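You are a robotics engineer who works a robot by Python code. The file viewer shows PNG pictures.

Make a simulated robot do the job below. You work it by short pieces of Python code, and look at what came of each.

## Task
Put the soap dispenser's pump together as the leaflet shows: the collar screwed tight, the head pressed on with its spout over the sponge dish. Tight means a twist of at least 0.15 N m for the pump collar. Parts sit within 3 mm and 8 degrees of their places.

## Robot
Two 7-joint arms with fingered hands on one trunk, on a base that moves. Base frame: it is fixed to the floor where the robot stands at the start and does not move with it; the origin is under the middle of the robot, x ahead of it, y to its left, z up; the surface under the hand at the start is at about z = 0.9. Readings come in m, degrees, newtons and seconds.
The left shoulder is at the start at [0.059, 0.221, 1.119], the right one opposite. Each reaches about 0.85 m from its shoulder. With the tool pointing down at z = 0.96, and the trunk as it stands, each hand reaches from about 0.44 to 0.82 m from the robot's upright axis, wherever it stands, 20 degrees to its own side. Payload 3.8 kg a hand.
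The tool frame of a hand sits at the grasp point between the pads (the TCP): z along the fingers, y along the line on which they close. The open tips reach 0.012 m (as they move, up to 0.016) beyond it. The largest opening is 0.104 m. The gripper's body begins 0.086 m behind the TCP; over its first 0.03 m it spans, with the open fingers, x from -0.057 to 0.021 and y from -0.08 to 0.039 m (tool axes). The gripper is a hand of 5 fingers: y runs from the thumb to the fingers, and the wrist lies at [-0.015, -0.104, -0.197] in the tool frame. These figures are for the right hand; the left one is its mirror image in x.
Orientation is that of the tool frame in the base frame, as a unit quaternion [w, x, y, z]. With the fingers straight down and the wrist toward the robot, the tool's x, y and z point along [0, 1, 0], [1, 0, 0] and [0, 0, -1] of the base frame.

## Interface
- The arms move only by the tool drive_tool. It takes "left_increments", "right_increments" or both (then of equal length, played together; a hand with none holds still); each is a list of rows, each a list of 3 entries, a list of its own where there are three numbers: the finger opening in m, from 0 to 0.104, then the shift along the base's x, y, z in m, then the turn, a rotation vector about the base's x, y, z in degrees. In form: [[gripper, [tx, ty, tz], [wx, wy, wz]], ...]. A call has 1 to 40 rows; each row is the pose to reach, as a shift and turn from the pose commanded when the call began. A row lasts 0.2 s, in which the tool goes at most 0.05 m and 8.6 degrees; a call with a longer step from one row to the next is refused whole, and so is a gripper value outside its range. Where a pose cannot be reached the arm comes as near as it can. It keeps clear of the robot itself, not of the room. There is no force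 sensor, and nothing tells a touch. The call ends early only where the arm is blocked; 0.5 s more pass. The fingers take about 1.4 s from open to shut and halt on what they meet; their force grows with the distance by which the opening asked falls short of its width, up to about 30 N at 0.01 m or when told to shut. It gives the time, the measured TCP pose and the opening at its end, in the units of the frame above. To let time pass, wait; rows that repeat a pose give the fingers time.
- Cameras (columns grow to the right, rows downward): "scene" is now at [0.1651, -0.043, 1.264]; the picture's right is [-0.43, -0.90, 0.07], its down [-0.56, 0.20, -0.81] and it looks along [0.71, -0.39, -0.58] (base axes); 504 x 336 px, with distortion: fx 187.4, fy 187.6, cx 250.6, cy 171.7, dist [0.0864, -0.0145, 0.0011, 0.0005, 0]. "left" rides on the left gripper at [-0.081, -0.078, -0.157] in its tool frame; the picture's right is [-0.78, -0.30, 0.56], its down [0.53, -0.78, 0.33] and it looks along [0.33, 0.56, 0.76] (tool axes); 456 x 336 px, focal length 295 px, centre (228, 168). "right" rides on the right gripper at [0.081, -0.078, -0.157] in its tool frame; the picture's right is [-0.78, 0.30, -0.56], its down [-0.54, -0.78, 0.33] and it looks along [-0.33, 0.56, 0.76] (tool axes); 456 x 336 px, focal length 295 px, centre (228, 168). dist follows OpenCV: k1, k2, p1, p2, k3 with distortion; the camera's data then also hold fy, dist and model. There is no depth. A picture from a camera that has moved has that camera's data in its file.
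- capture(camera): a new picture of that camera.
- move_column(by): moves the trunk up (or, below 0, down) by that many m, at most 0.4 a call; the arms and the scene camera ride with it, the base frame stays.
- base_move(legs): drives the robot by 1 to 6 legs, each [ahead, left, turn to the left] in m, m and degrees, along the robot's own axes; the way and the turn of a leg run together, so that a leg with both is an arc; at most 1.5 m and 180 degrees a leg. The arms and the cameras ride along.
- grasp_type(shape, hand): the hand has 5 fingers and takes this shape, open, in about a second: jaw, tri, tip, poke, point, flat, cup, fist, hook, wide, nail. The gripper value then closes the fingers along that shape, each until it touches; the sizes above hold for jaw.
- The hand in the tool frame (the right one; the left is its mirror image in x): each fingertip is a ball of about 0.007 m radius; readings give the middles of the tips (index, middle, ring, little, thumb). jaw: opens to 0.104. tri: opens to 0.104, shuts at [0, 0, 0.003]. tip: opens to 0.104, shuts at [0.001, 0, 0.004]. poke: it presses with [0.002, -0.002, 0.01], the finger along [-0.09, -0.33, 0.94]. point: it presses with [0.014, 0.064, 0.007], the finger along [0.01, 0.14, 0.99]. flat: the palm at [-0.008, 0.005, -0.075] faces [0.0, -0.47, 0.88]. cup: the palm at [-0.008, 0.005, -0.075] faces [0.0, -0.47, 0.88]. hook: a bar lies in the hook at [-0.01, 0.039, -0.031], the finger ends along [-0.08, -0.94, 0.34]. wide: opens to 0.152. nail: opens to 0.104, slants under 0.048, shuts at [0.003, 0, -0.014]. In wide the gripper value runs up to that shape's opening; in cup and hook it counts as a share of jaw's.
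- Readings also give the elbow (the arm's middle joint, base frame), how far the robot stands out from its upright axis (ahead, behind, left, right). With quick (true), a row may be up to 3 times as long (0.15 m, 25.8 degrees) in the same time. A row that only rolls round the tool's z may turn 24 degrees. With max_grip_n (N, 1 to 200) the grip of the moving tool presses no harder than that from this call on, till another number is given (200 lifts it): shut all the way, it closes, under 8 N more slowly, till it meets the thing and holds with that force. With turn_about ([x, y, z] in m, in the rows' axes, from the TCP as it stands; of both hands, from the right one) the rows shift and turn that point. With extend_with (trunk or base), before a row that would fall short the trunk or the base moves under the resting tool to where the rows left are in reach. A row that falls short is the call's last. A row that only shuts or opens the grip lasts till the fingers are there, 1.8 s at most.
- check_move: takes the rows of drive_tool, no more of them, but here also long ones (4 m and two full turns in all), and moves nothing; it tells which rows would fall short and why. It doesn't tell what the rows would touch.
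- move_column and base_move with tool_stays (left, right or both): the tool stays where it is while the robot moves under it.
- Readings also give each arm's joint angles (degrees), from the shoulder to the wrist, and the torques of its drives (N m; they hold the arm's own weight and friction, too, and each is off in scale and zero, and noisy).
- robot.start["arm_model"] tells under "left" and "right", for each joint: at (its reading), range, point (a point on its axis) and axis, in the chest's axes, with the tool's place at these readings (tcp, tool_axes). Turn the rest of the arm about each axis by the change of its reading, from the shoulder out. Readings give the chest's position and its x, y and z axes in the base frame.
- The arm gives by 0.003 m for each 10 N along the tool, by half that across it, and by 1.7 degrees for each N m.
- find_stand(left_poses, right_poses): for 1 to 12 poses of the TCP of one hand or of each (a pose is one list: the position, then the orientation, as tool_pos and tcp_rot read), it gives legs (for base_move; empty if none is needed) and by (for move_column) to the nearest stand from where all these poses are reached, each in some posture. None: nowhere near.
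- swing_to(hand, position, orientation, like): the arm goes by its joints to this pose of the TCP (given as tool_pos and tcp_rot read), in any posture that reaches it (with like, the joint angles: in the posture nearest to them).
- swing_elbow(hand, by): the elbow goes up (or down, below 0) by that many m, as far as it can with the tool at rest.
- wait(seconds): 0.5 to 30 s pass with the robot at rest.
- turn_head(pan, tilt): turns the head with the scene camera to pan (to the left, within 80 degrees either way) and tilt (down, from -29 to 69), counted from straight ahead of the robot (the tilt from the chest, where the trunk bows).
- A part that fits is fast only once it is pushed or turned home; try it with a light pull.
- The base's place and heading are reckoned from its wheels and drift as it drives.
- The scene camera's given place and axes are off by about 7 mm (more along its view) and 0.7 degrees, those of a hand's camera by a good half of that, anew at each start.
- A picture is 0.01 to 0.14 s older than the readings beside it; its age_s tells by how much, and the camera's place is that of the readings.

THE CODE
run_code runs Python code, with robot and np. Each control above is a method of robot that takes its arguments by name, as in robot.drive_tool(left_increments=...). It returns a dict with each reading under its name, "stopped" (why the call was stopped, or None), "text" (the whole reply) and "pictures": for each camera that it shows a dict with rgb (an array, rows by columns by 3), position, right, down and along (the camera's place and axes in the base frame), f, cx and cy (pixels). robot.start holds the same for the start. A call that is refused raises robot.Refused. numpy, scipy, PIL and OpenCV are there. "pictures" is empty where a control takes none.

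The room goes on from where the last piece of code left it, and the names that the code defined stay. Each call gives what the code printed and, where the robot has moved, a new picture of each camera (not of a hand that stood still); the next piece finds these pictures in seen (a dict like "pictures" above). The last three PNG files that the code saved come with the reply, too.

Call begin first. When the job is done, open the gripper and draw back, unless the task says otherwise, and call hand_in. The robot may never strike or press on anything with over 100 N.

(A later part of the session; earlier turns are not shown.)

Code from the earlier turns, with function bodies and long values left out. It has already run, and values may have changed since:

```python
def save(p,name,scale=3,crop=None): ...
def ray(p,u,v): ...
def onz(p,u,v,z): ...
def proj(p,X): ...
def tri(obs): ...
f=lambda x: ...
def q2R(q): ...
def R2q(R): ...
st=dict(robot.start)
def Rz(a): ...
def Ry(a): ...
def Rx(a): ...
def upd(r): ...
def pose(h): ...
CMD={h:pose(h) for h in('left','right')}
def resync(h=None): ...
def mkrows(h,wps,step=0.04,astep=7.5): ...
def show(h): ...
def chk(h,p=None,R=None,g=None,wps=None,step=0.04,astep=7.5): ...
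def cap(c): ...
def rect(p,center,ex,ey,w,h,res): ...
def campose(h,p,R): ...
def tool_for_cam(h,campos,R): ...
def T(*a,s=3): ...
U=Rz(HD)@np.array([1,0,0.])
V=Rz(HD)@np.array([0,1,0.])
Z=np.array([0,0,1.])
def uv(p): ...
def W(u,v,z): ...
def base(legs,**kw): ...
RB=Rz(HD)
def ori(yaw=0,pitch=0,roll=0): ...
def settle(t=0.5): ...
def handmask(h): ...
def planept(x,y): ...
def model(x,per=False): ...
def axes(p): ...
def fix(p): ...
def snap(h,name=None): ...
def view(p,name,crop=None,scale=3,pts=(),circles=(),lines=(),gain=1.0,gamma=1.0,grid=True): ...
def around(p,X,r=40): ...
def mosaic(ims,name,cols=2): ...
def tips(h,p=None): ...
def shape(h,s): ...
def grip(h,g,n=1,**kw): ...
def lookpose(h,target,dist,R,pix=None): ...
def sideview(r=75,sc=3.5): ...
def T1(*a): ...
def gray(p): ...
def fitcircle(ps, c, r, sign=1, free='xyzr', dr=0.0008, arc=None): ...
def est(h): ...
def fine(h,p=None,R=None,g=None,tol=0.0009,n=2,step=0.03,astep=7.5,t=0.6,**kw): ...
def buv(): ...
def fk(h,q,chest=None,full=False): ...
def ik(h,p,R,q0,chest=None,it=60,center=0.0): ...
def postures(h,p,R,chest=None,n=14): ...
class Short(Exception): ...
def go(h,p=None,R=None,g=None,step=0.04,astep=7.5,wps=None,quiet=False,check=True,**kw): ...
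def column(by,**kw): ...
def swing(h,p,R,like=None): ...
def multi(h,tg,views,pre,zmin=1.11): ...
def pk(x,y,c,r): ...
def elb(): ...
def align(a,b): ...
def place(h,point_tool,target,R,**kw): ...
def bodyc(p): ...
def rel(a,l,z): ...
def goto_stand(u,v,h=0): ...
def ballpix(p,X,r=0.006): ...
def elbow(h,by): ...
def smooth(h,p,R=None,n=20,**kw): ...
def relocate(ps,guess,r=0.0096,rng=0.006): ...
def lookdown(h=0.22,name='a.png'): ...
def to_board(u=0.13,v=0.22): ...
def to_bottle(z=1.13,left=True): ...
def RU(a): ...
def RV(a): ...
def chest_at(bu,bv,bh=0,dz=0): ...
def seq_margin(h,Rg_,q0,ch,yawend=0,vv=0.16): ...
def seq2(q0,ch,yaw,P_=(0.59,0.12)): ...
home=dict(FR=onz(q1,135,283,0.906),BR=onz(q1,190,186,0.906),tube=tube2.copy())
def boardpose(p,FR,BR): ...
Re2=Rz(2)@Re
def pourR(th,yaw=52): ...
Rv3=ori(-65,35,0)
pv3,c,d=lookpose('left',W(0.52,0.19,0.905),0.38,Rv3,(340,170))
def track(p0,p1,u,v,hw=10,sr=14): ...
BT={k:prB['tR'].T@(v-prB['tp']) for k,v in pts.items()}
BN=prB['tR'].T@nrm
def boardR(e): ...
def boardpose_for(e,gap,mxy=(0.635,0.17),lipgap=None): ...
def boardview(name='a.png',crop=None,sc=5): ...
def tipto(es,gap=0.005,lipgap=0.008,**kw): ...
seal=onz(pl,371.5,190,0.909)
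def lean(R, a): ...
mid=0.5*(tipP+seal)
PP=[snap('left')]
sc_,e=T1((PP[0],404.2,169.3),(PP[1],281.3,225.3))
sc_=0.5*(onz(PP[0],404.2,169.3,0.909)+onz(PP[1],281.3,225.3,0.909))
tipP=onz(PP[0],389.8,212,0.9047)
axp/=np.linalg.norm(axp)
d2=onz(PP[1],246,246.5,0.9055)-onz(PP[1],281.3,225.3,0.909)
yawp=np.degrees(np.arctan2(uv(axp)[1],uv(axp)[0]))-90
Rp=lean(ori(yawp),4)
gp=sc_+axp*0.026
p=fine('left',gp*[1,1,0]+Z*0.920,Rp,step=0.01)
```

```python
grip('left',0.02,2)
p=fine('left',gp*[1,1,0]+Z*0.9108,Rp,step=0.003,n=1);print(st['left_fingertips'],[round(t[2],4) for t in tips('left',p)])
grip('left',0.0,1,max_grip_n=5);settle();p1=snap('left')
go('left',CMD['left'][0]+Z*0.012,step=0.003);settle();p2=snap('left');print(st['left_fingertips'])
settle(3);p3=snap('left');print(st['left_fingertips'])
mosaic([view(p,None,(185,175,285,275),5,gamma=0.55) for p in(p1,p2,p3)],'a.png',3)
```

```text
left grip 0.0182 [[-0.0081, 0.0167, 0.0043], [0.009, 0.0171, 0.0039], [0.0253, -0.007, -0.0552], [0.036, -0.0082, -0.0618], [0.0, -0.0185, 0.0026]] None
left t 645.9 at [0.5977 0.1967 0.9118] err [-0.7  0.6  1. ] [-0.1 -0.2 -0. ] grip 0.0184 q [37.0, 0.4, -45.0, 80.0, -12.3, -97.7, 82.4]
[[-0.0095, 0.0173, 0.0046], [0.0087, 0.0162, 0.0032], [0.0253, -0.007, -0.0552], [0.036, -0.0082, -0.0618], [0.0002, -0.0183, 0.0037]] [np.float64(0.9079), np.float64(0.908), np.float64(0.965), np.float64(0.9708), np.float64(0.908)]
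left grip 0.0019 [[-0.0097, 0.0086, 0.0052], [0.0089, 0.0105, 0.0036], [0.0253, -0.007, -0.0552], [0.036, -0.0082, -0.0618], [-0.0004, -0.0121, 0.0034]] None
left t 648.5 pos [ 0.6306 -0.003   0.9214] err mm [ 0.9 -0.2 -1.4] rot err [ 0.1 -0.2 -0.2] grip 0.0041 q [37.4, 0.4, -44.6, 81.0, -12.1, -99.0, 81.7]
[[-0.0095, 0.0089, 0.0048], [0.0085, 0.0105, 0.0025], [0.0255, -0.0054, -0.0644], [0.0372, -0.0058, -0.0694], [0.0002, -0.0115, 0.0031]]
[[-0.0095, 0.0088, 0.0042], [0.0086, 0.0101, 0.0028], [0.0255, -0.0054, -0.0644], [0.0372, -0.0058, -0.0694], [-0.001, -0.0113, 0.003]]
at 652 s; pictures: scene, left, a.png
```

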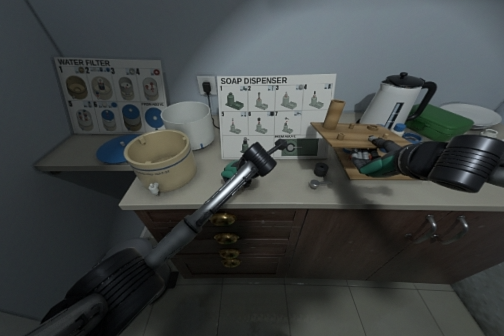

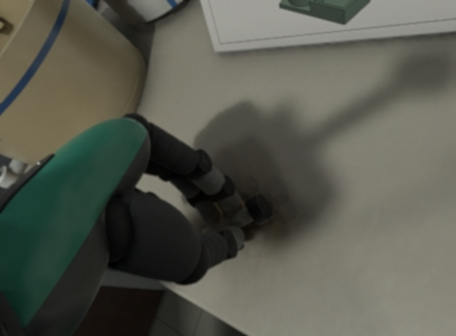

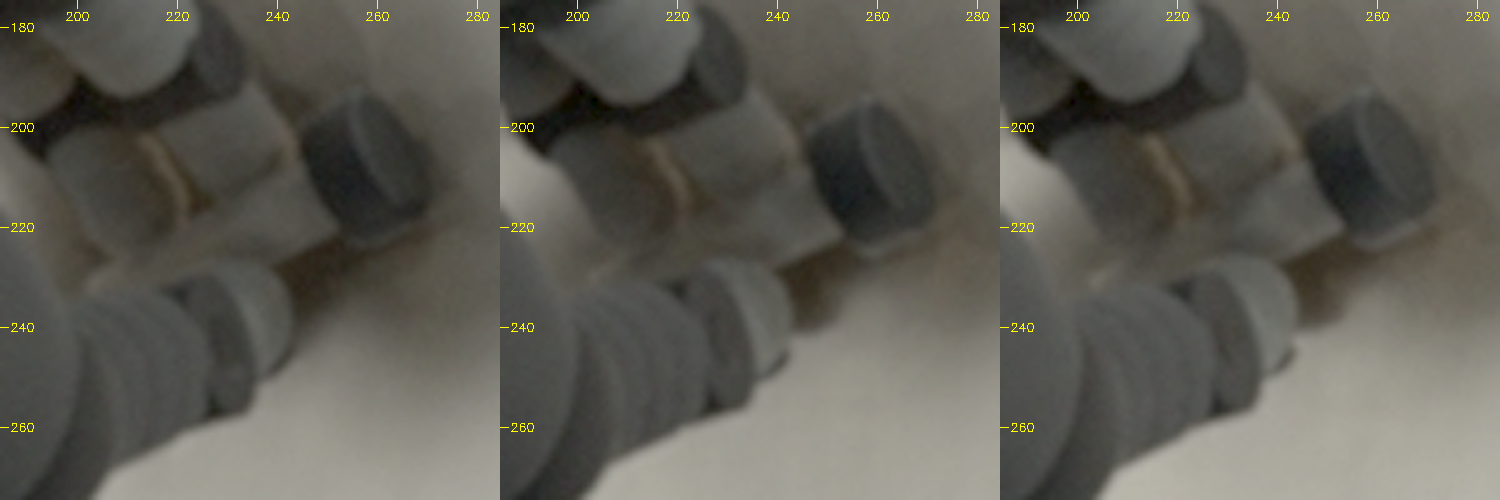

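```python
go('right',W(0.55,-0.30,1.15),step=0.02)
Rlay=lean(ori(-5),4);lay=W(0.655,0.005,0.9112)
print(chk('left',wps=[(W(0.62,0.12,0.935),lean(ori(15),4),None),(lay+Z*0.02,Rlay,None),(lay,Rlay,None)]))
print(snap('left') is None, st['left_fingertips'])
```

```text
right t 654.3 pos [ 0.4258 -0.4556  1.1487] err mm [-1.4  2.7 -1.3] rot err [ 0.  -0.1  0.1] grip 0.0004 q [42.8, 109.5, -53.9, 119.8, 70.4, -23.2, -146.8]
every row is in reach
False [[-0.0095, 0.0088, 0.0042], [0.0091, 0.0114, 0.003], [0.0255, -0.0054, -0.0644], [0.0372, -0.0058, -0.0694], [0.0, -0.0113, 0.0029]]
at 654 s; pictures: scene, right
```

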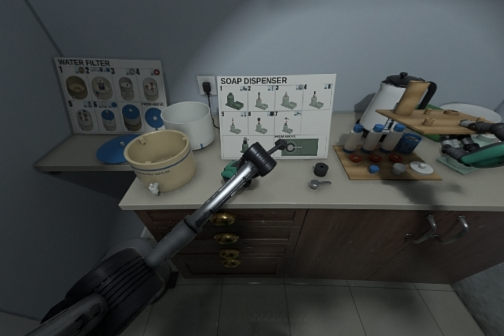

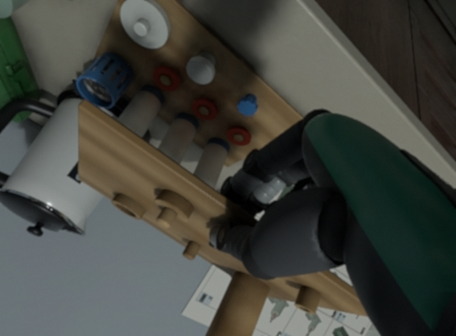

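```python
smooth('left',lay+Z*0.015,Rlay,n=16);settle();p1=snap('left')
fine('left',lay+Z*0.0005,Rlay,step=0.003,n=1);p2=snap('left')
grip('left',0.012,2);grip('left',0.022,2);settle();p3=snap('left')
go('left',lay+Z*0.05,step=0.01);settle();p4=snap('left')
mosaic([view(p,None,(185,160,325,300),2.8,gamma=0.55) for p in(p1,p2,p3,p4)],'a.png',4)
```

```text
left t 658.7 pos [ 0.6226 -0.2054  0.9252] err mm [-0.5 -3.4 -1. ] rot err [-0.2 -0.1  0.1] grip 0.0063 q [70.5, -16.0, -81.9, 36.4, 36.5, -56.5, 61.3]
left t 662.3 at [0.6558 0.004  0.9121] err [ 0.8 -1.   0.4] [-0.1 -0.   0. ] grip 0.0061 q [69.9, -17.5, -84.0, 32.7, 38.0, -53.7, 61.1]
left grip 0.0127 [[-0.0091, 0.0111, 0.0039], [0.0087, 0.0132, 0.0027], [0.0255, -0.0054, -0.0644], [0.0372, -0.0058, -0.0694], [-0.0009, -0.0136, 0.0025]] None
left grip 0.0239 [[-0.0077, 0.0184, 0.0037], [0.0095, 0.0184, 0.0027], [0.0247, -0.0071, -0.0593], [0.0364, -0.008, -0.0652], [-0.0002, -0.0138, 0.0023]] None
left t 666.5 pos [ 0.6215 -0.2019  0.9607] err mm [-1.6  0.1 -0.5] rot err [-0.1 -0.1  0.1] grip 0.0231 q [74.7, -12.7, -84.0, 43.3, 41.0, -60.7, 62.9]
at 667 s; pictures: scene, left, a.png
```

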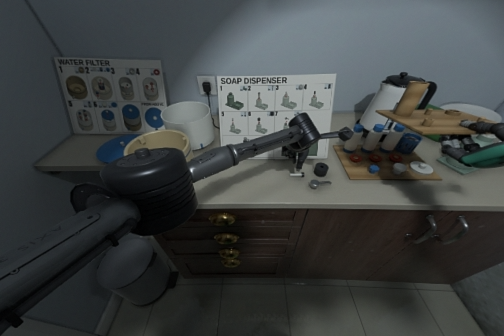

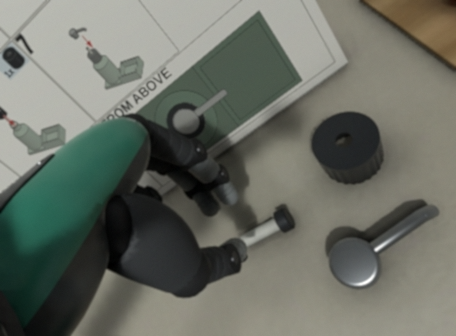

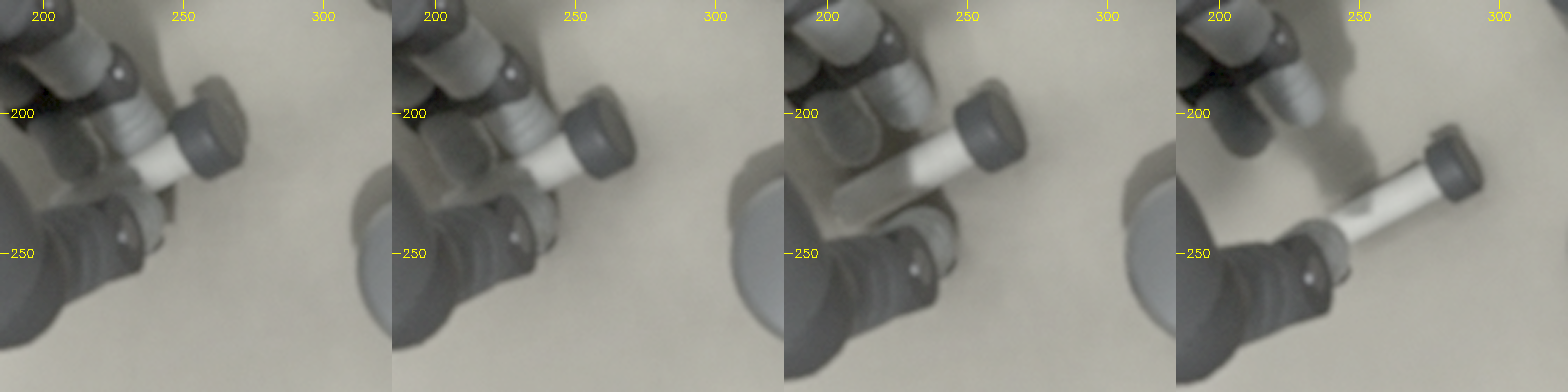

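```python
go('left',wps=[(W(0.64,0.03,1.05),None,None),(W(0.56,0.30,1.15),ori(-20,20),None)],quiet=True)
go('right',W(0.56,-0.08,1.12),step=0.02,quiet=True)
goto_stand(0.03,0.29)
go('left',wps=[(W(0.50,0.42,1.12),Rv3,None),(pv3+V*0.02+Z*0.02,Rv3,None)],quiet=True);grip('left',0.0)
def levelR(ang):
    ed=BT['BL']-BT['FL'];ed-=BN*np.dot(ed,BN);ed/=np.linalg.norm(ed);w=RB@Rz(ang)@np.array([1,0,0.])
    return np.stack([Z,w,np.cross(Z,w)],1)@np.stack([BN,ed,np.cross(BN,ed)],1).T
Rlev=levelR(2)
go('right',W(0.53,0.17,1.0),Rlev,step=0.02,astep=4);settle()
pl,pr,_=boardview(crop=(130,0,456,336),sc=3)
```

```text
base [0.1214, 0.261, -19.5] [0.544, 0.355, 0.543, 0.569]
[  0.0328   0.286  -19.5   ]
left grip 0.0 [[-0.0075, 0.0029, 0.0041], [0.0083, 0.0035, 0.0031], [0.0246, -0.007, -0.0575], [0.0367, -0.0075, -0.0634], [-0.0001, -0.0058, 0.0033]] None
right t 682.1 pos [ 0.5559 -0.006   0.999 ] err mm [-0.7 -0.  -1. ] rot err [ 0.1  0.2 -0. ] grip 0.0002 q [37.7, 41.6, -71.8, 120.1, -12.6, -76.1, -103.1]
mouth [0.6064 0.246  1.0766] BL [0.6486 0.2891 1.0062] FL [0.498  0.2835 1.007 ] elev 89.7
at 683 s; pictures: scene, right, left, a.png
```

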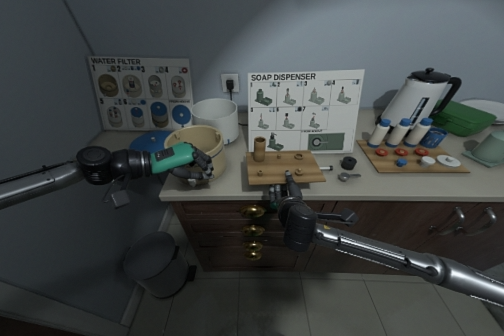

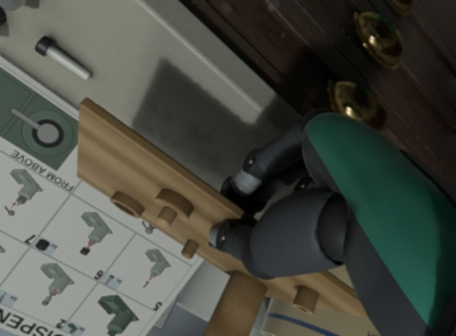

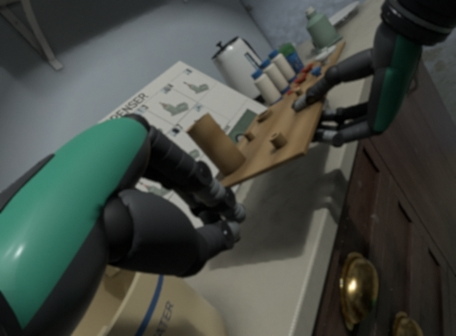

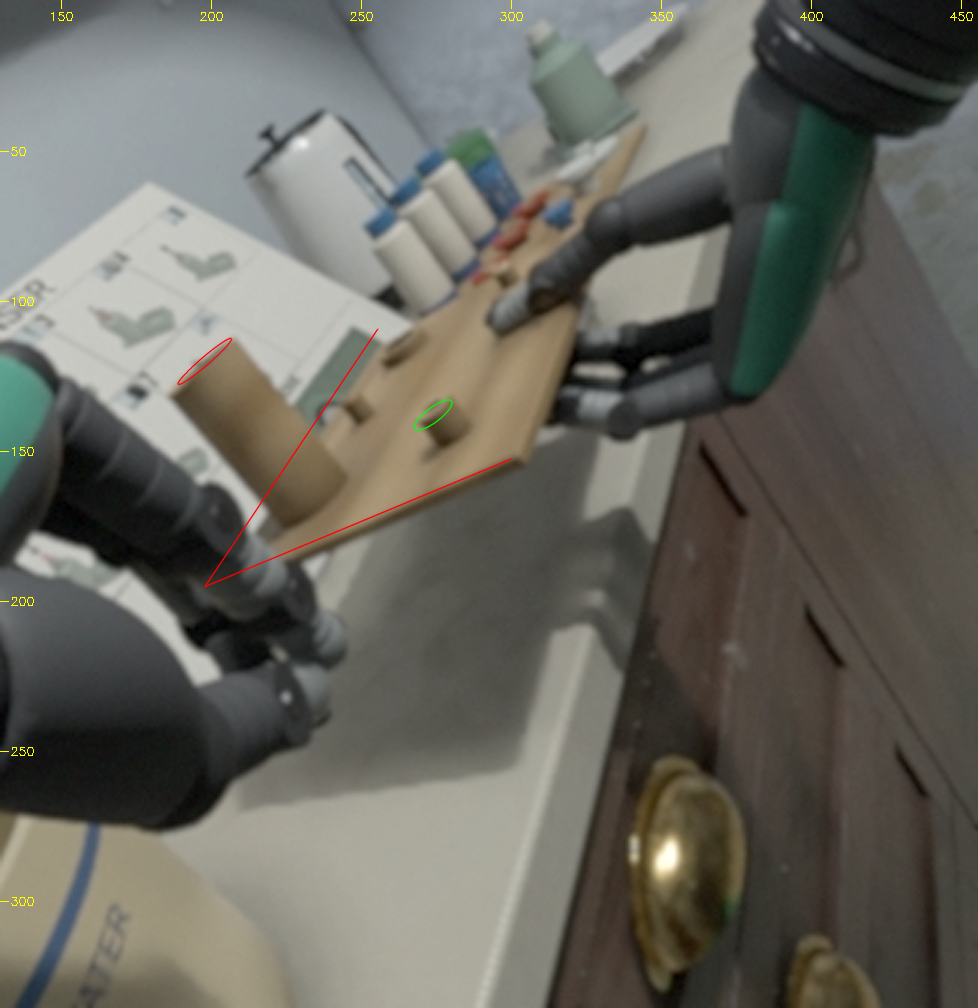

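```python
for x in((290,325),(319,222)): print(uv(onz(pl,*x,0.9)))
print('piston',uv(onz(pr,45,46,0.909)),uv(onz(pr,88,76,0.905)))
edge_u=np.mean([uv(onz(pl,*x,0.9))[0] for x in((290,325),(319,222))])
tgt=W(edge_u-0.019,0.168,0.912)
go('right',tgt,Rlev,step=0.01);settle()
pl,pr,im1=boardview(None,crop=(220,60,456,280),sc=3.3)
go('right',tgt-Z*0.0095,Rlev,step=0.002);settle();print(st['right_fingertips'])
pl,pr,im2=boardview(None,crop=(220,60,456,280),sc=3.3)
mosaic([im1,im2],'a.png')
```

```text
[0.5489 0.3864 0.9   ]
[0.5467 0.2621 0.9   ]
piston [ 0.6567 -0.0223  0.909 ] [0.6615 0.021  0.905 ]
right t 684.7 pos [ 0.5554 -0.0064  0.9122] err mm [0.6 1.1 0.2] rot err [-0.  -0.1  0. ] grip 0.0009 q [32.5, 38.1, -76.0, 107.2, -23.0, -67.4, -94.6]
mouth [0.6052 0.2445 0.9897] BL [0.6477 0.2876 0.9194] FL [0.4972 0.282  0.9195] elev 90.0
right t 686.5 pos [ 0.5544 -0.005   0.9025] err mm [-0.4  2.5 -0. ] rot err [-0.1 -0.1 -0. ] grip 0.0011 q [32.0, 37.5, -76.4, 105.7, -24.2, -66.7, -93.6]
[[0.0065, 0.0065, 0.0032], [-0.0101, 0.008, 0.0023], [-0.0279, 0.005, -0.0003], [-0.0419, 0.0043, -0.012], [-0.0002, -0.0101, 0.0027]]
mouth [0.603  0.246  0.9803] BL [0.6458 0.2892 0.9103] FL [0.4952 0.2834 0.9098] elev 89.8
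at 687 s; pictures: scene, right, a.png
```

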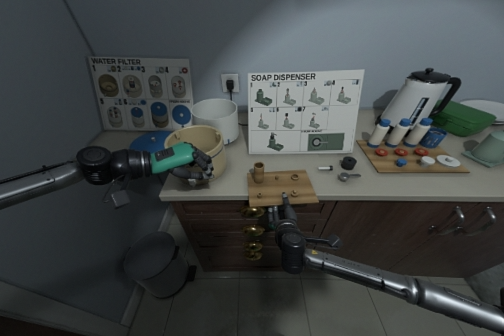

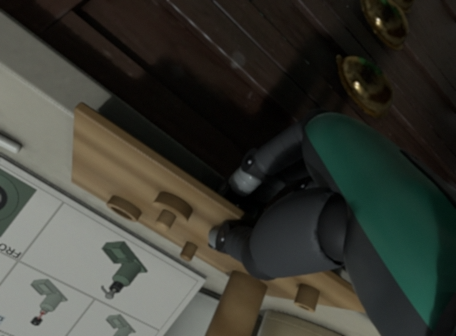

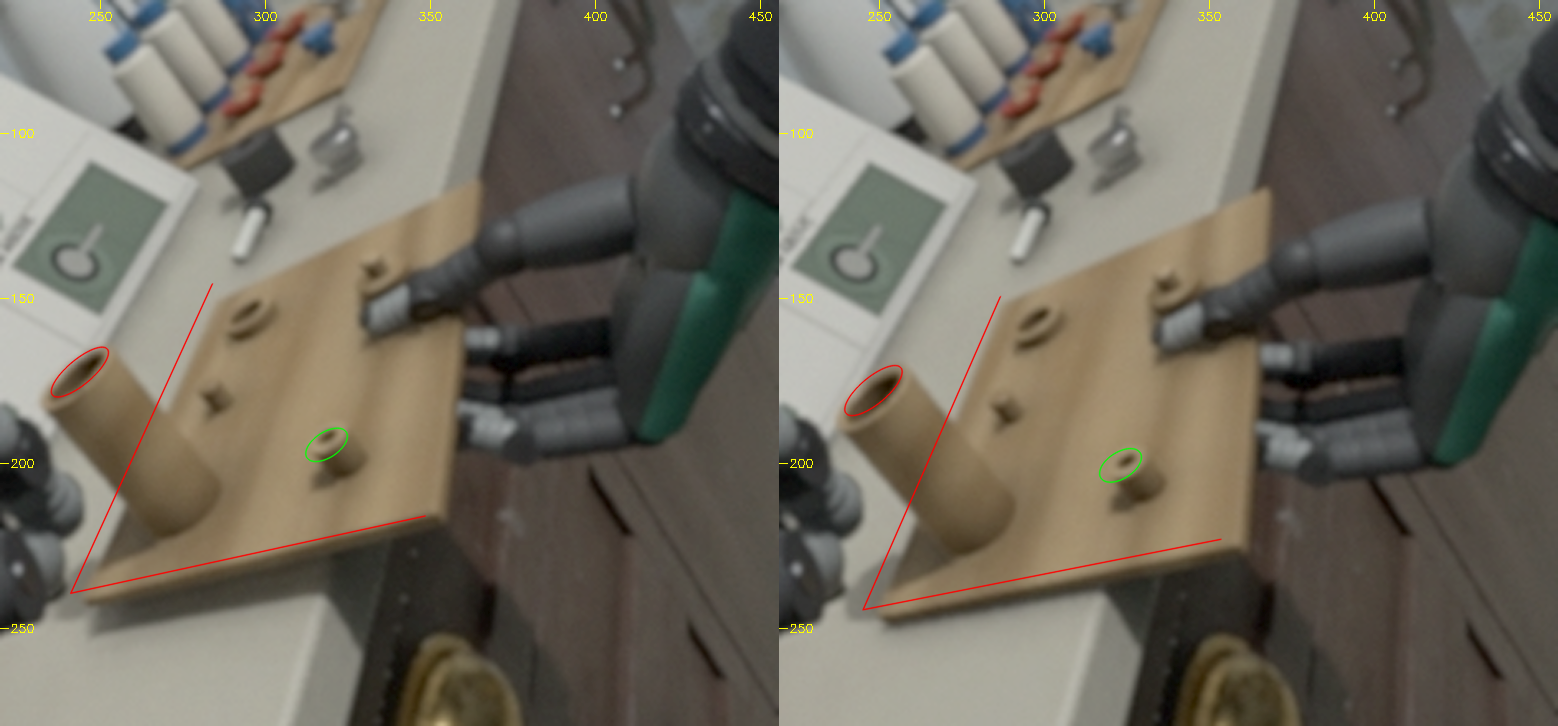

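```python
for n,x in dict(FL=(360.5,225.5),FR=(368.5,116),BL=(249,245),BR=(287,151)).items(): print(n,uv(onz(pl,*x,0.908)))
print('edge',uv(onz(pl,318,240,0.899)),uv(onz(pl,352,120,0.899)),[uv(t) for t in tips('right',pr)])
```

```text
FL [0.4885 0.2867 0.908 ]
FR [0.4994 0.0659 0.908 ]
BL [0.6401 0.2893 0.908 ]
BR [0.6499 0.0715 0.908 ]
edge [0.5411 0.2892 0.899 ] [0.5336 0.0377 0.899 ] [array([0.5313, 0.1627, 0.897 ]), array([0.5309, 0.1792, 0.8945]), array([0.5283, 0.1971, 0.8962]), array([0.5169, 0.2113, 0.8945]), array([0.5287, 0.1703, 0.913 ])]
at 687 s; pictures: none, as the robot has not moved
```

```python
go('right',CMD['right'][0]-Z*0.0015,RV(4)@Rlev,step=0.001,astep=1.0);settle()
grip('right',0.012,2);grip('right',0.04,2);settle();pl=snap('left');im1=view(pl,None,(220,60,456,280),3.3,gamma=0.7)
go('right',CMD['right'][0]-U*0.07,step=0.012);settle();pl=snap('left')
mosaic([im1,view(pl,None,(220,60,456,280),3.3,gamma=0.7)],'a.png')
```

```text
right t 688.1 pos [ 0.5545 -0.0052  0.9026] err mm [-0.3  2.3  1.6] rot err [-0.1 -0.4  0.3] grip 0.0007 q [33.0, 38.2, -75.6, 107.1, -18.2, -67.1, -97.0]
right grip 0.0141 [[0.0078, 0.0124, 0.0025], [-0.0105, 0.0119, 0.0045], [-0.0283, 0.0109, 0.0004], [-0.0423, 0.0102, -0.0116], [-0.0004, -0.0154, 0.0027]] None
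right grip 0.0407 [[0.006, 0.0295, 0.0037], [-0.011, 0.026, 0.0032], [-0.0271, 0.027, -0.001], [-0.0423, 0.0289, -0.0117], [-0.0008, -0.0279, 0.0019]] None
right t 693.9 pos [0.4901 0.0162 0.901 ] err mm [ 1.7  1.6 -0. ] rot err [0.  0.2 0. ] grip 0.0409 q [27.0, 42.1, -78.5, 117.1, -24.5, -74.0, -94.1]
at 694 s; pictures: scene, right, a.png
```

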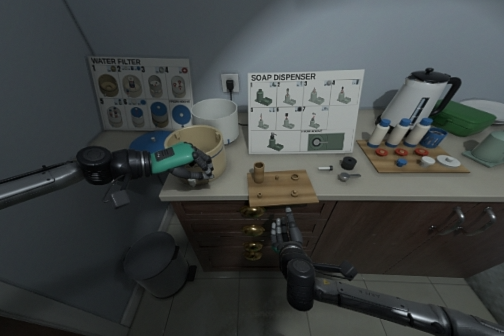

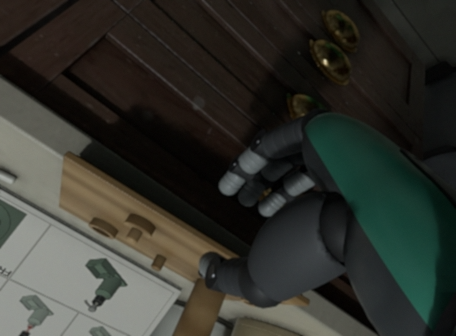

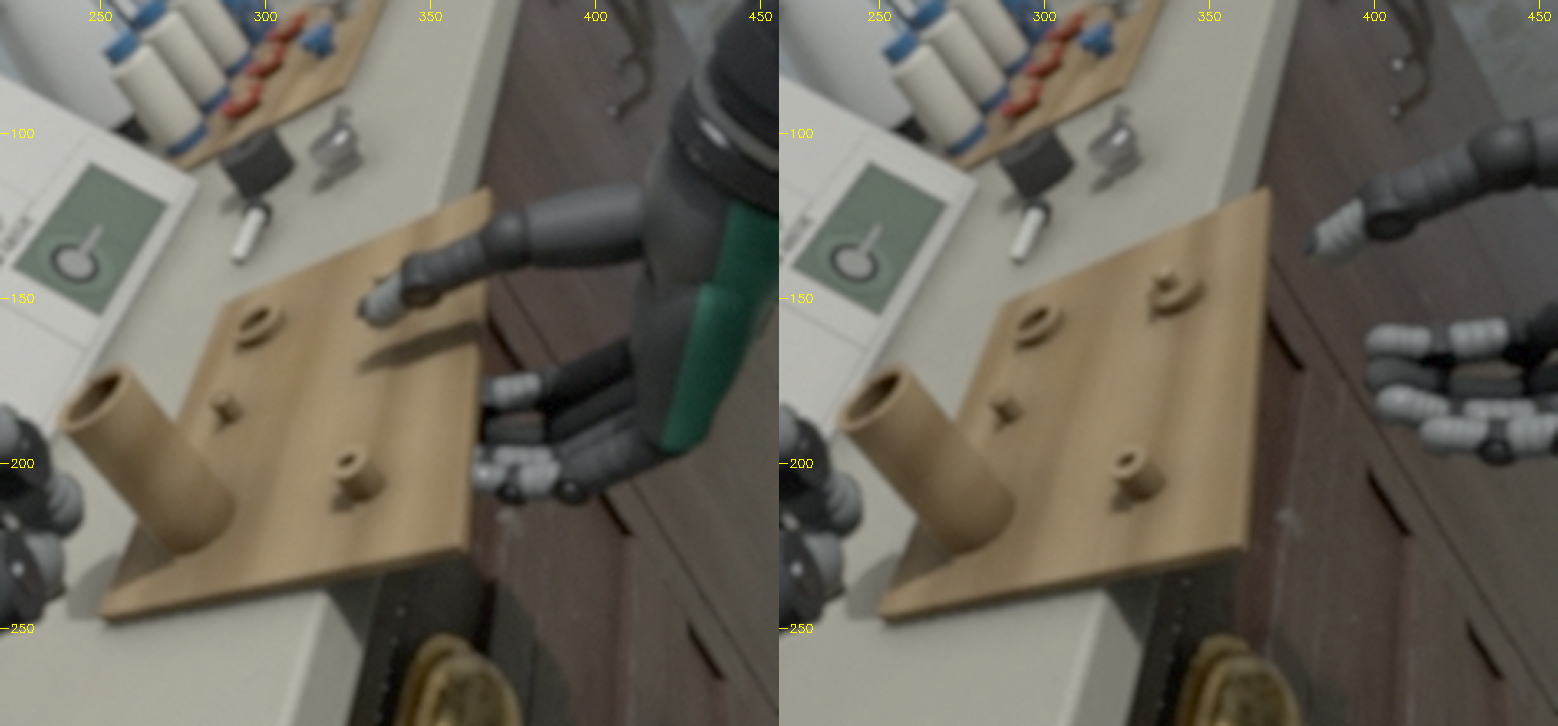

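```python
go('right',wps=[(W(0.45,0.11,0.99),Re2,None),(W(0.49,0.06,1.06),Re2,None),(W(0.60,0.0,1.16),Re2,None)],quiet=True)
pt=W(0.55,-0.02,1.15);Rt=ori(5,10)
q,e,m,el=ik('right',pt,Rt,[80,55,-80,115,55,-70,55],center=0.15);print(q.round(),e,m,uv(el))
swing('right',pt,Rt,q)
shape('right','tri');grip('right',0.028)
grip('left',0.055)
Rl=ori(-10)
tg=W(0.597,0.25,0.9775)
go('left',wps=[(W(0.52,0.36,1.12),ori(-35,20),None),(tg+Z*0.06,Rl,None)]);settle();a=snap('left')
tube4,q=relocate([a],tg,0.0134,0.01);print(uv(tube4),q)
view(a,'a.png',(150,120,456,336),3,circles=[(tube4,0.0134)],gamma=0.7)
```

```text
[ 80.  77. -68. 114.  66. -60.  36.] 2.7522715909578693e-16 29.771379599185877 [ 0.1362 -0.2125  1.2681]
swing err [-0.0005 -0.0003 -0.0001]
right t 701.0 pos [ 0.5151 -0.1929  1.1499] err mm [0. 0. 0.] rot err [0. 0. 0.] grip 0.0409 q [77.3, 76.4, -65.6, 114.1, 65.4, -60.7, 35.5]
tri 0.0987 [[0.0089, 0.0586, 0.0032], [-0.0087, 0.0593, 0.004], [-0.025, -0.008, -0.0512], [-0.0373, -0.0088, -0.0573], [-0.0002, -0.0586, 0.0015]]
right grip 0.0272 [[0.0084, 0.0214, 0.0044], [-0.0093, 0.0208, 0.0041], [-0.0248, -0.0073, -0.0545], [-0.0368, -0.0082, -0.0622], [-0.0002, -0.0209, 0.0025]] None
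left grip 0.0541 [[-0.0091, 0.0342, 0.004], [0.0092, 0.0343, 0.0043], [0.025, -0.007, -0.056], [0.0358, -0.0083, -0.0627], [0.0001, -0.0363, 0.0041]] None
left t 708.5 pos [0.646  0.0489 1.0397] err mm [0.6 0.1 2.2] rot err [ 0.1 -0.1  0.2] grip 0.0546 q [90.0, 18.9, -94.5, 84.5, 55.2, -66.6, 65.8]
[0.6032 0.2499 0.9775] 0.813
at 709 s; pictures: scene, right, left, a.png
```

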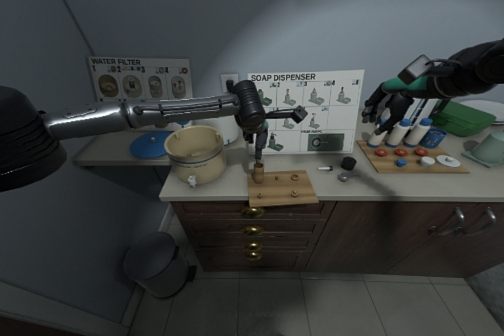

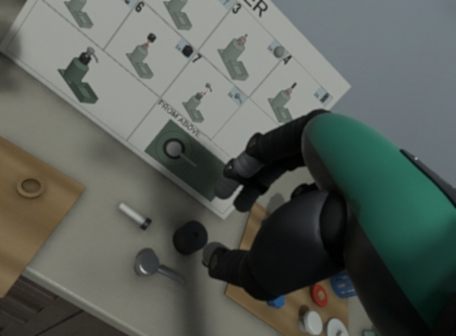

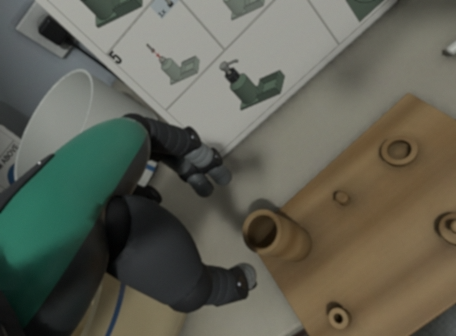

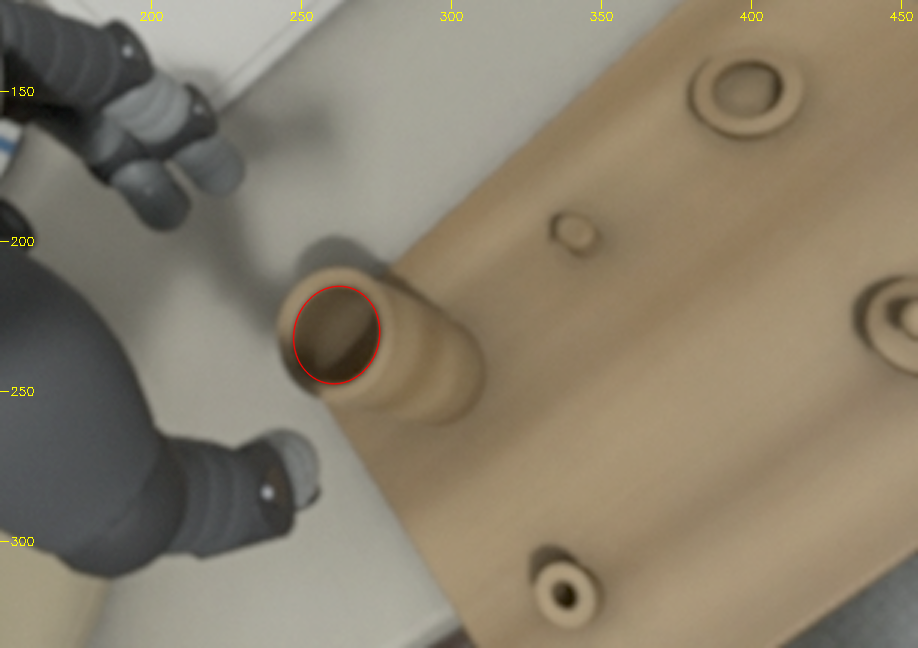

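```python
fine('left',tube4-Z*0.011+Rl[:,1]*0.001,Rl,step=0.012,n=1)
grip('left',0.0,1,max_grip_n=12);settle()
go('left',CMD['left'][0]+U*0.073-V*0.003,Rz(6)@Rl,step=0.007);settle()
grip('left',0.055,2)
go('left',CMD['left'][0]+Z*0.07,step=0.02)
go('left',W(0.54,0.36,1.15),ori(-25,25));grip('left',0.0);settle()
pr=snap('right');view(pr,'a.png',(0,100,260,336),4,gamma=0.7)
```

```text
left t 712.7 at [0.6031 0.2489 0.9668] err [-1.1 -0.8  0.3] [ 0.  -0.1  0.1] grip 0.0546 q [83.7, 16.6, -98.2, 79.5, 49.2, -60.2, 68.2]
left grip 0.0296 [[-0.0088, 0.0199, 0.0038], [0.0092, 0.0206, 0.0039], [0.0252, -0.0073, -0.0583], [0.0366, -0.0075, -0.064], [0.0006, -0.0238, 0.0032]] None
left t 717.4 pos [0.7203 0.0177 0.9657] err mm [-0.2 -2.6 -0.8] rot err [ 0.2  0.1 -0.3] grip 0.0289 q [81.8, 3.9, -94.4, 51.6, 54.3, -56.4, 57.5]
left grip 0.0545 [[-0.0087, 0.0346, 0.0035], [0.0095, 0.0344, 0.0039], [0.0246, -0.0066, -0.0564], [0.0365, -0.0074, -0.0636], [0.0008, -0.0351, 0.0033]] None
left t 720.9 pos [0.7184 0.021  1.0368] err mm [-2.1  0.7  0.3] rot err [0.2 0.1 0.1] grip 0.0545 q [88.9, 6.7, -92.7, 57.5, 59.0, -62.8, 56.5]
left t 722.7 pos [0.6238 0.1718 1.1475] err mm [-2.2  0.7 -2.5] rot err [-0.3  0.1  0.1] grip 0.0545 q [95.4, 59.6, -92.2, 126.8, 39.2, -49.8, 64.3]
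left grip 0.0 [[-0.0091, 0.0036, 0.0041], [0.0082, 0.0023, 0.0038], [0.0243, -0.0074, -0.0554], [0.0357, -0.0081, -0.0621], [-0.0004, -0.0076, 0.0026]] None
at 726 s; pictures: scene, left, a.png
```

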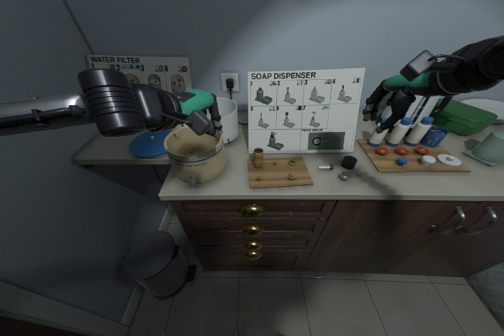

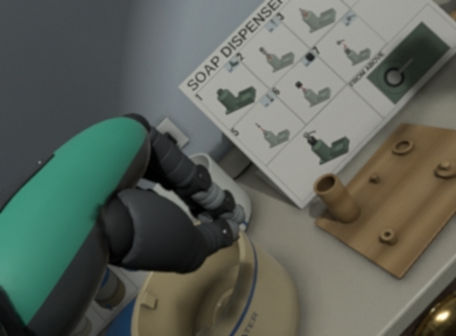

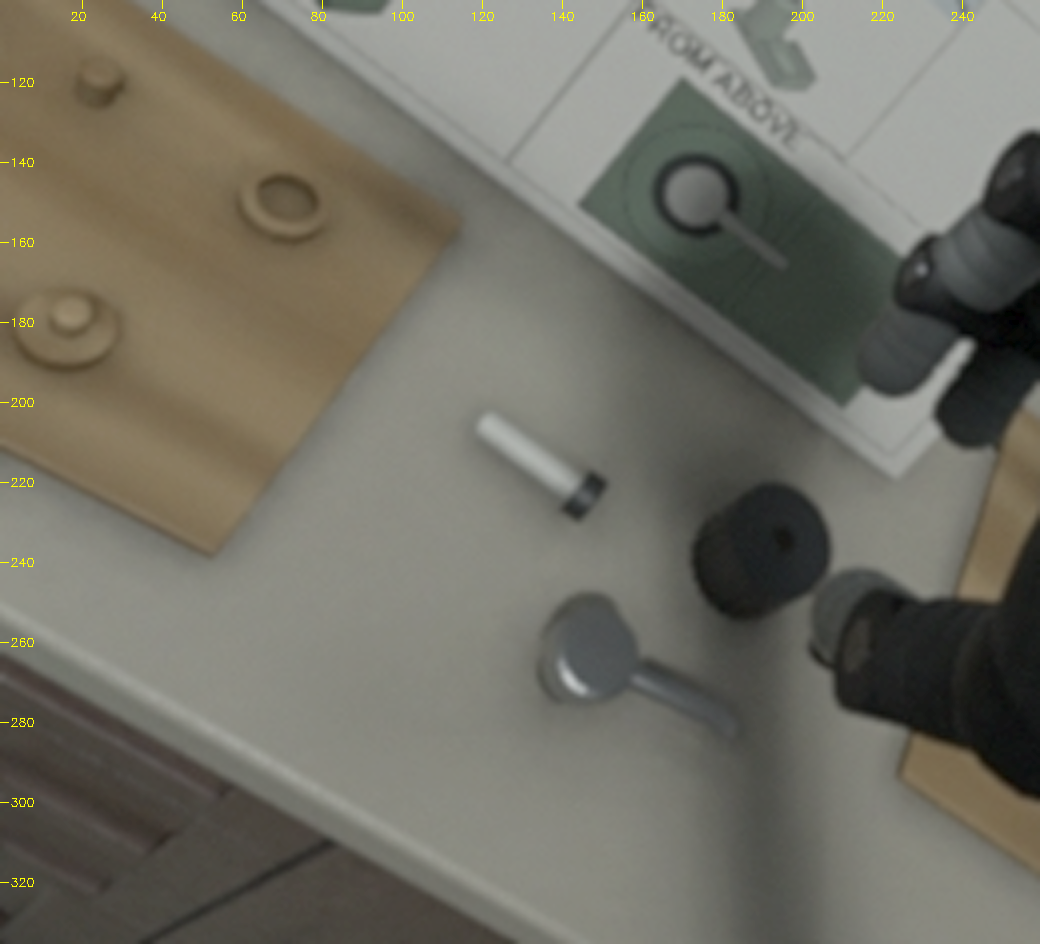

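```python
boardpose(pr,(52.5,238.5),(115,155.5));print('home',uv(home['FR']),uv(home['BR']))
goto_stand(0.11,0.14)
pm=W(0.66,0.0,0.907)
PP=[]
go('right',W(0.62,-0.03,1.0),ori(20,20));settle(0.7);PP.append(snap('right'))
go('right',W(0.665,-0.02,0.975),ori(-5,0));settle(0.7);PP.append(snap('right'))
mosaic([view(p,None,around(p,pm,48),8,gamma=0.7) for p in PP],'a.png')
for yaw in(-70,-55,-40):
    for q,m,el in postures('right',W(0.695,-0.57,1.07),lean(ori(yaw),-90),chest_at(0.15,-0.265),n=8)[:2]: print(yaw,q.round(),round(m),uv(el))
```

```text
FR [0.5735 0.0617 0.906 ] BR [0.7211 0.0682 0.906 ] ang 2.5082240878220845 depth 0.1477673296124148 center [0.6431 0.1749 0.906 ] front mid [0.5687 0.1716 0.906 ]
home [0.5788 0.054  0.906 ] [0.7271 0.0667 0.906 ]
base [0.1517, 0.1074, -19.7] [0.58, 0.392, 0.519, 0.571]
[  0.11     0.1498 -19.7   ]
right t 729.0 pos [ 0.5799 -0.2233  1.0058] err mm [1.1 0.9 5.8] rot err [-0.2 -0.1 -0.1] grip 0.0282 q [57.5, 65.9, -72.8, 118.8, 28.1, -39.2, 53.6]
right t 731.8 pos [ 0.6256 -0.2278  0.9778] err mm [0.9 1.1 2.8] rot err [-0.2  0.  -0.3] grip 0.0282 q [66.4, 43.8, -73.8, 98.3, 39.7, -70.9, 61.1]
-70 [  0.  64. -28. 114. 133.  53.  16.] 30 [ 0.2026 -0.7022  1.146 ]
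-70 [ -7.   2.  15. 114.  -9. -16. 103.] 25 [ 0.1595 -0.4624  0.9949]
-55 [  -9.   15.   17.  110. -130.   16. -122.] 34 [ 0.1549 -0.5299  1.0069]
-55 [  44.   81.  -80.  110.  -57.  -47. -134.] 34 [ 0.233  -0.7299  1.2367]
-40 [  -5.   73.  -21.  101.  -99.  -23. -103.] 43 [ 0.1965 -0.7229  1.1911]
-40 [  41.   82.  -75.  101.  -87.  -34. -104.] 43 [ 0.2277 -0.7316  1.2407]
at 733 s; pictures: scene, right, left, a.png
```

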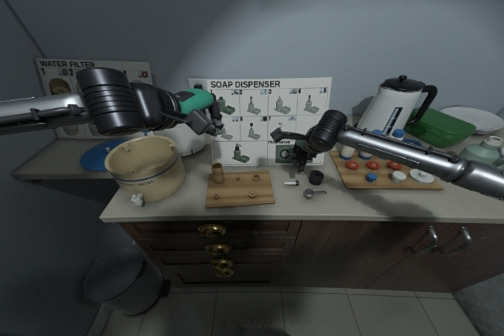

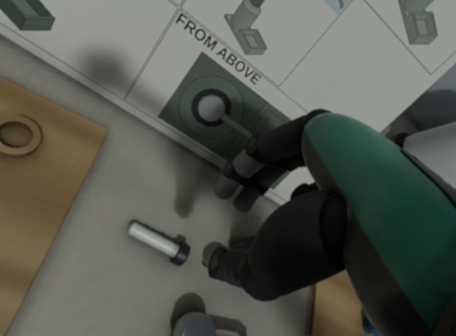

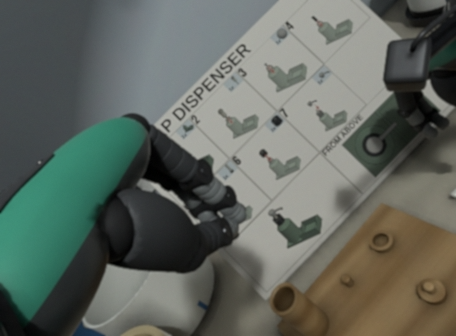

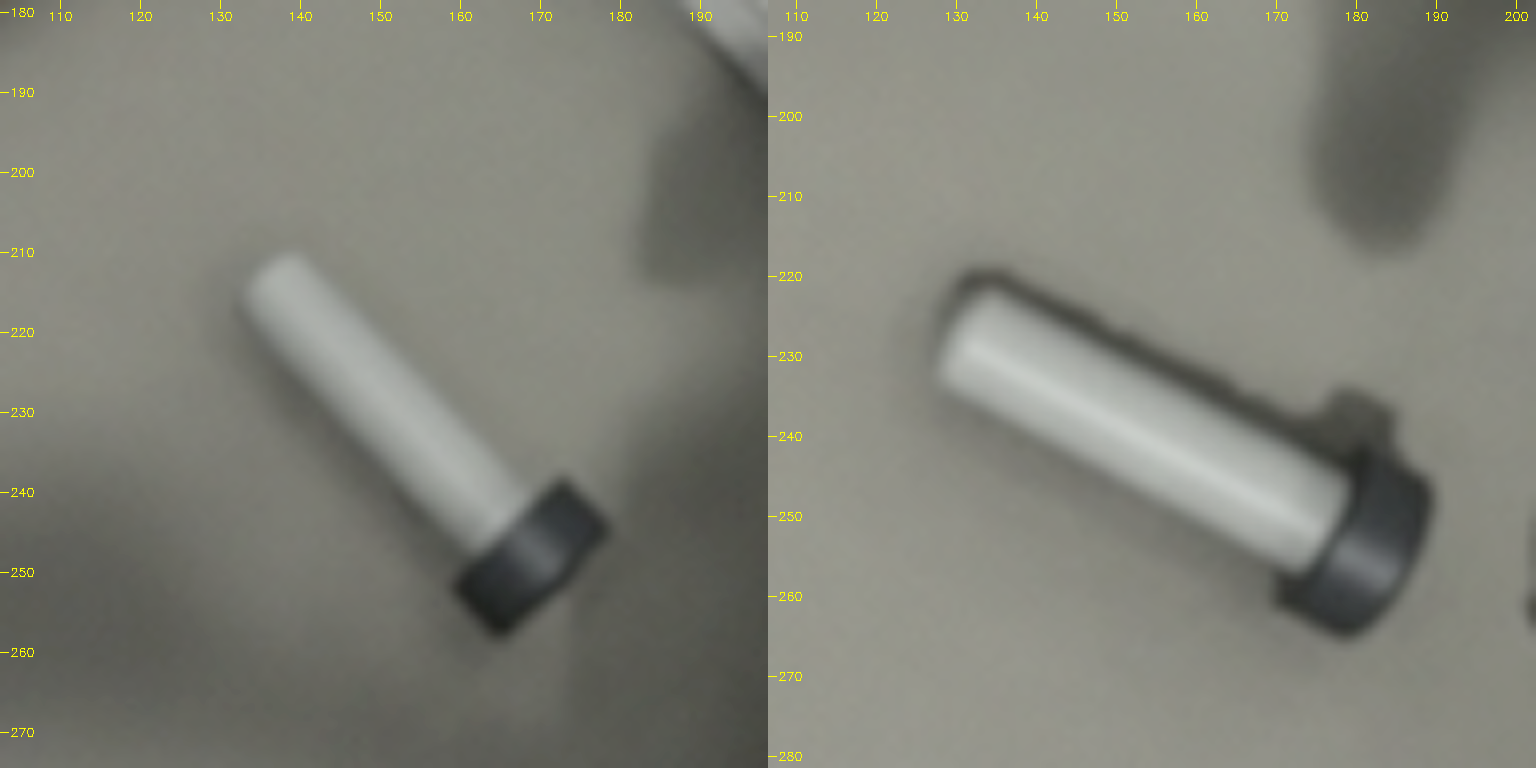

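```python
sc_,e=T1((PP[0],168.8,248.3),(PP[1],179.6,253.5));tp_,e2=T1((PP[0],135.8,213),(PP[1],131.3,227));print(uv(sc_),uv(tp_),e,e2)
sc_=0.5*(onz(PP[0],168.8,248.3,0.9088)+onz(PP[1],179.6,253.5,0.9088));tipP=0.5*(onz(PP[0],135.8,213,0.9046)+onz(PP[1],131.3,227,0.9046))
axp=(tipP-sc_);print(uv(sc_),uv(tipP),np.linalg.norm(axp));axp/=np.linalg.norm(axp)
yawp=np.degrees(np.arctan2(uv(axp)[1],uv(axp)[0]))-90;print(yawp)
Rp=lean(ori(yawp),5)
gp=sc_+axp*0.027+Rp[:,1]*0.0
grip('right',0.02,2)
fine('right',gp*[1,1,0]+Z*0.94,Rp,n=0)
p=fine('right',gp*[1,1,0]+Z*0.919,Rp,step=0.01)
view(p,'a.png',(165,170,285,280),8,circles=[(t,0.007,'v') for t in np.array(tips('right',p))[[0,1,4]]]+[(sc_,0.0087,axp),(gp,0.0045,axp),(tipP,0.0045,axp)],gamma=0.6)
```

```text
[ 0.6523 -0.0236  0.9112] [0.6578 0.0195 0.9078] [0.0006, 0.0006] [0.0003, 0.0003]
[ 0.6538 -0.0242  0.9088] [0.6596 0.0193 0.9046] 0.04415301884831729
-7.652834611701735
right grip 0.0192 [[0.0084, 0.0165, 0.0038], [-0.0092, 0.0175, 0.0047], [-0.0248, -0.0073, -0.0545], [-0.0357, -0.0074, -0.0631], [0.0, -0.018, 0.0034]] None
right t 735.2 at [0.6568 0.0042 0.9407] err [-0.5  1.8  0.7] [-0.3 -0.   0.1] grip 0.0194 q [64.3, 37.3, -77.4, 95.6, 31.9, -75.7, 66.5]
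right t 739.1 at [0.6566 0.0015 0.9184] err [-0.7 -0.9 -0.6] [-0.2 -0.1  0. ] grip 0.0194 q [63.2, 37.1, -79.2, 93.7, 30.5, -72.8, 67.7]
at 739 s; pictures: scene, right, a.png
```

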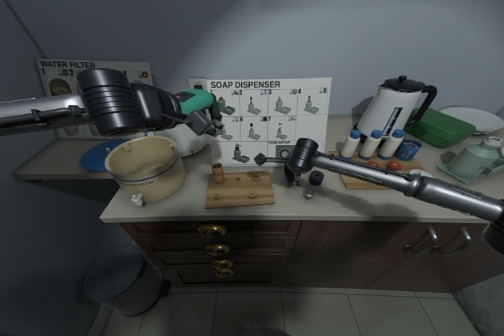

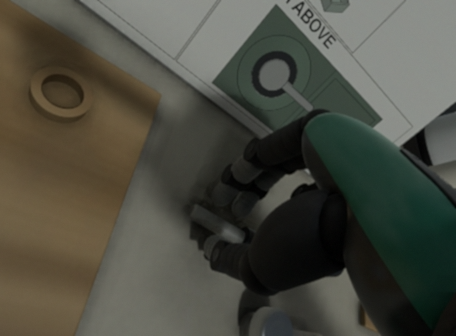

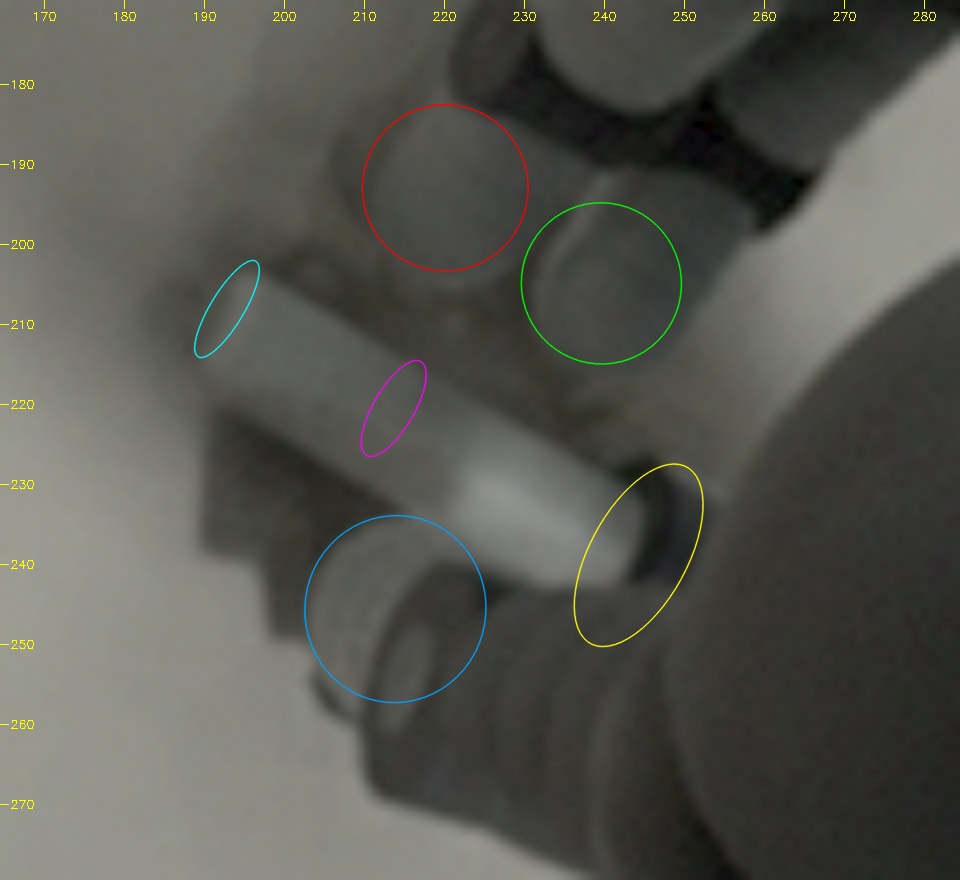

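```python
p=fine('right',gp*np.array([1,1,0])+Z*0.9108,Rp,step=0.003,n=1)
print(pose('right'))
grip('right',0.0,1,max_grip_n=5)
print(st['text'][:1200])
p=snap('right','r1')
view(p,'a.png',scale=2)
```

```text
right t 741.8 at [0.6565 0.0021 0.9124] err [-0.8 -0.3  1.6] [ 0.1 -0.3 -0.2] grip 0.021 q [62.5, 36.8, -79.2, 93.1, 29.9, -72.2, 68.1]
(array([ 0.6227, -0.2052,  0.9124]), array([[ 0.4423,  0.8962, -0.0341],
       [ 0.8929, -0.4436, -0.0776],
       [-0.0847,  0.0039, -0.9964]]))
right grip 0.0056 [[0.0089, 0.0087, 0.0037], [-0.0092, 0.0081, 0.0041], [-0.0254, -0.0077, -0.0562], [-0.0357, -0.0074, -0.0631], [-0.0003, -0.0132, 0.0032]] None
time_s: 742.9
left_tool_pos: [0.6513, 0.0139, 1.1494]
left_tcp_rot: [0.2, 0.896, 0.388, 0.085]
left_grip_width: 0.0
left_shape: tri
left_fingertips: [[-0.01, 0.0029, 0.0038], [0.0084, 0.0015, 0.0018], [0.025, -0.0043, -0.0661], [0.0368, -0.0044, -0.0697], [-0.0003, -0.0038, 0.0023]]
left_joint angles: [95.5, 59.6, -92.2, 126.8, 39.4, -49.8, 64.2]
left_joint torques: [11.59, -0.3, 7.85, -0.23, -0.81, 0.3, 0.0]
left_elbow: [0.484, 0.4753, 1.2831]
right_tool_pos: [0.625, -0.2061, 0.9126]
right_tcp_rot: [0.023, 0.848, 0.528, -0.034]
right_grip_width: 0.0056
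right_shape: tri
right_fingertips: [[0.0089, 0.0087, 0.0037], [-0.0092, 0.0081, 0.0041], [-0.0254, -0.0077, -0.0562], [-0.0357, -0.0074, -0.0631], [-0.0003, -0.0132, 0.0032]]
right_joint angles: [62.6, 36.7, -79.1, 93.0, 30.0, -72.1, 68.1]
right_joint torques: [7.92, 0.64, 3.11, 0.99, 0.5, -0.47, -0.12]
right_elbow: [0.252, -0.3256, 1.1551]
right joints allow a turn about the tool's z of: [100.0, -120.0]
trunk travel left (down, up): [-0.346, 0.11]
robot x, y, heading: [0.1478, 0.1048, -19.7]
stands out: [0.602, 0.393, 0.521, 0.444]
chest position: [0.1296, 0.1144, 1.2763]
chest axes: [[0.9417, -0.3347, -0.0333], [0.3349, 0.9423, -0
at 743 s; pictures: scene, right, a.png
```

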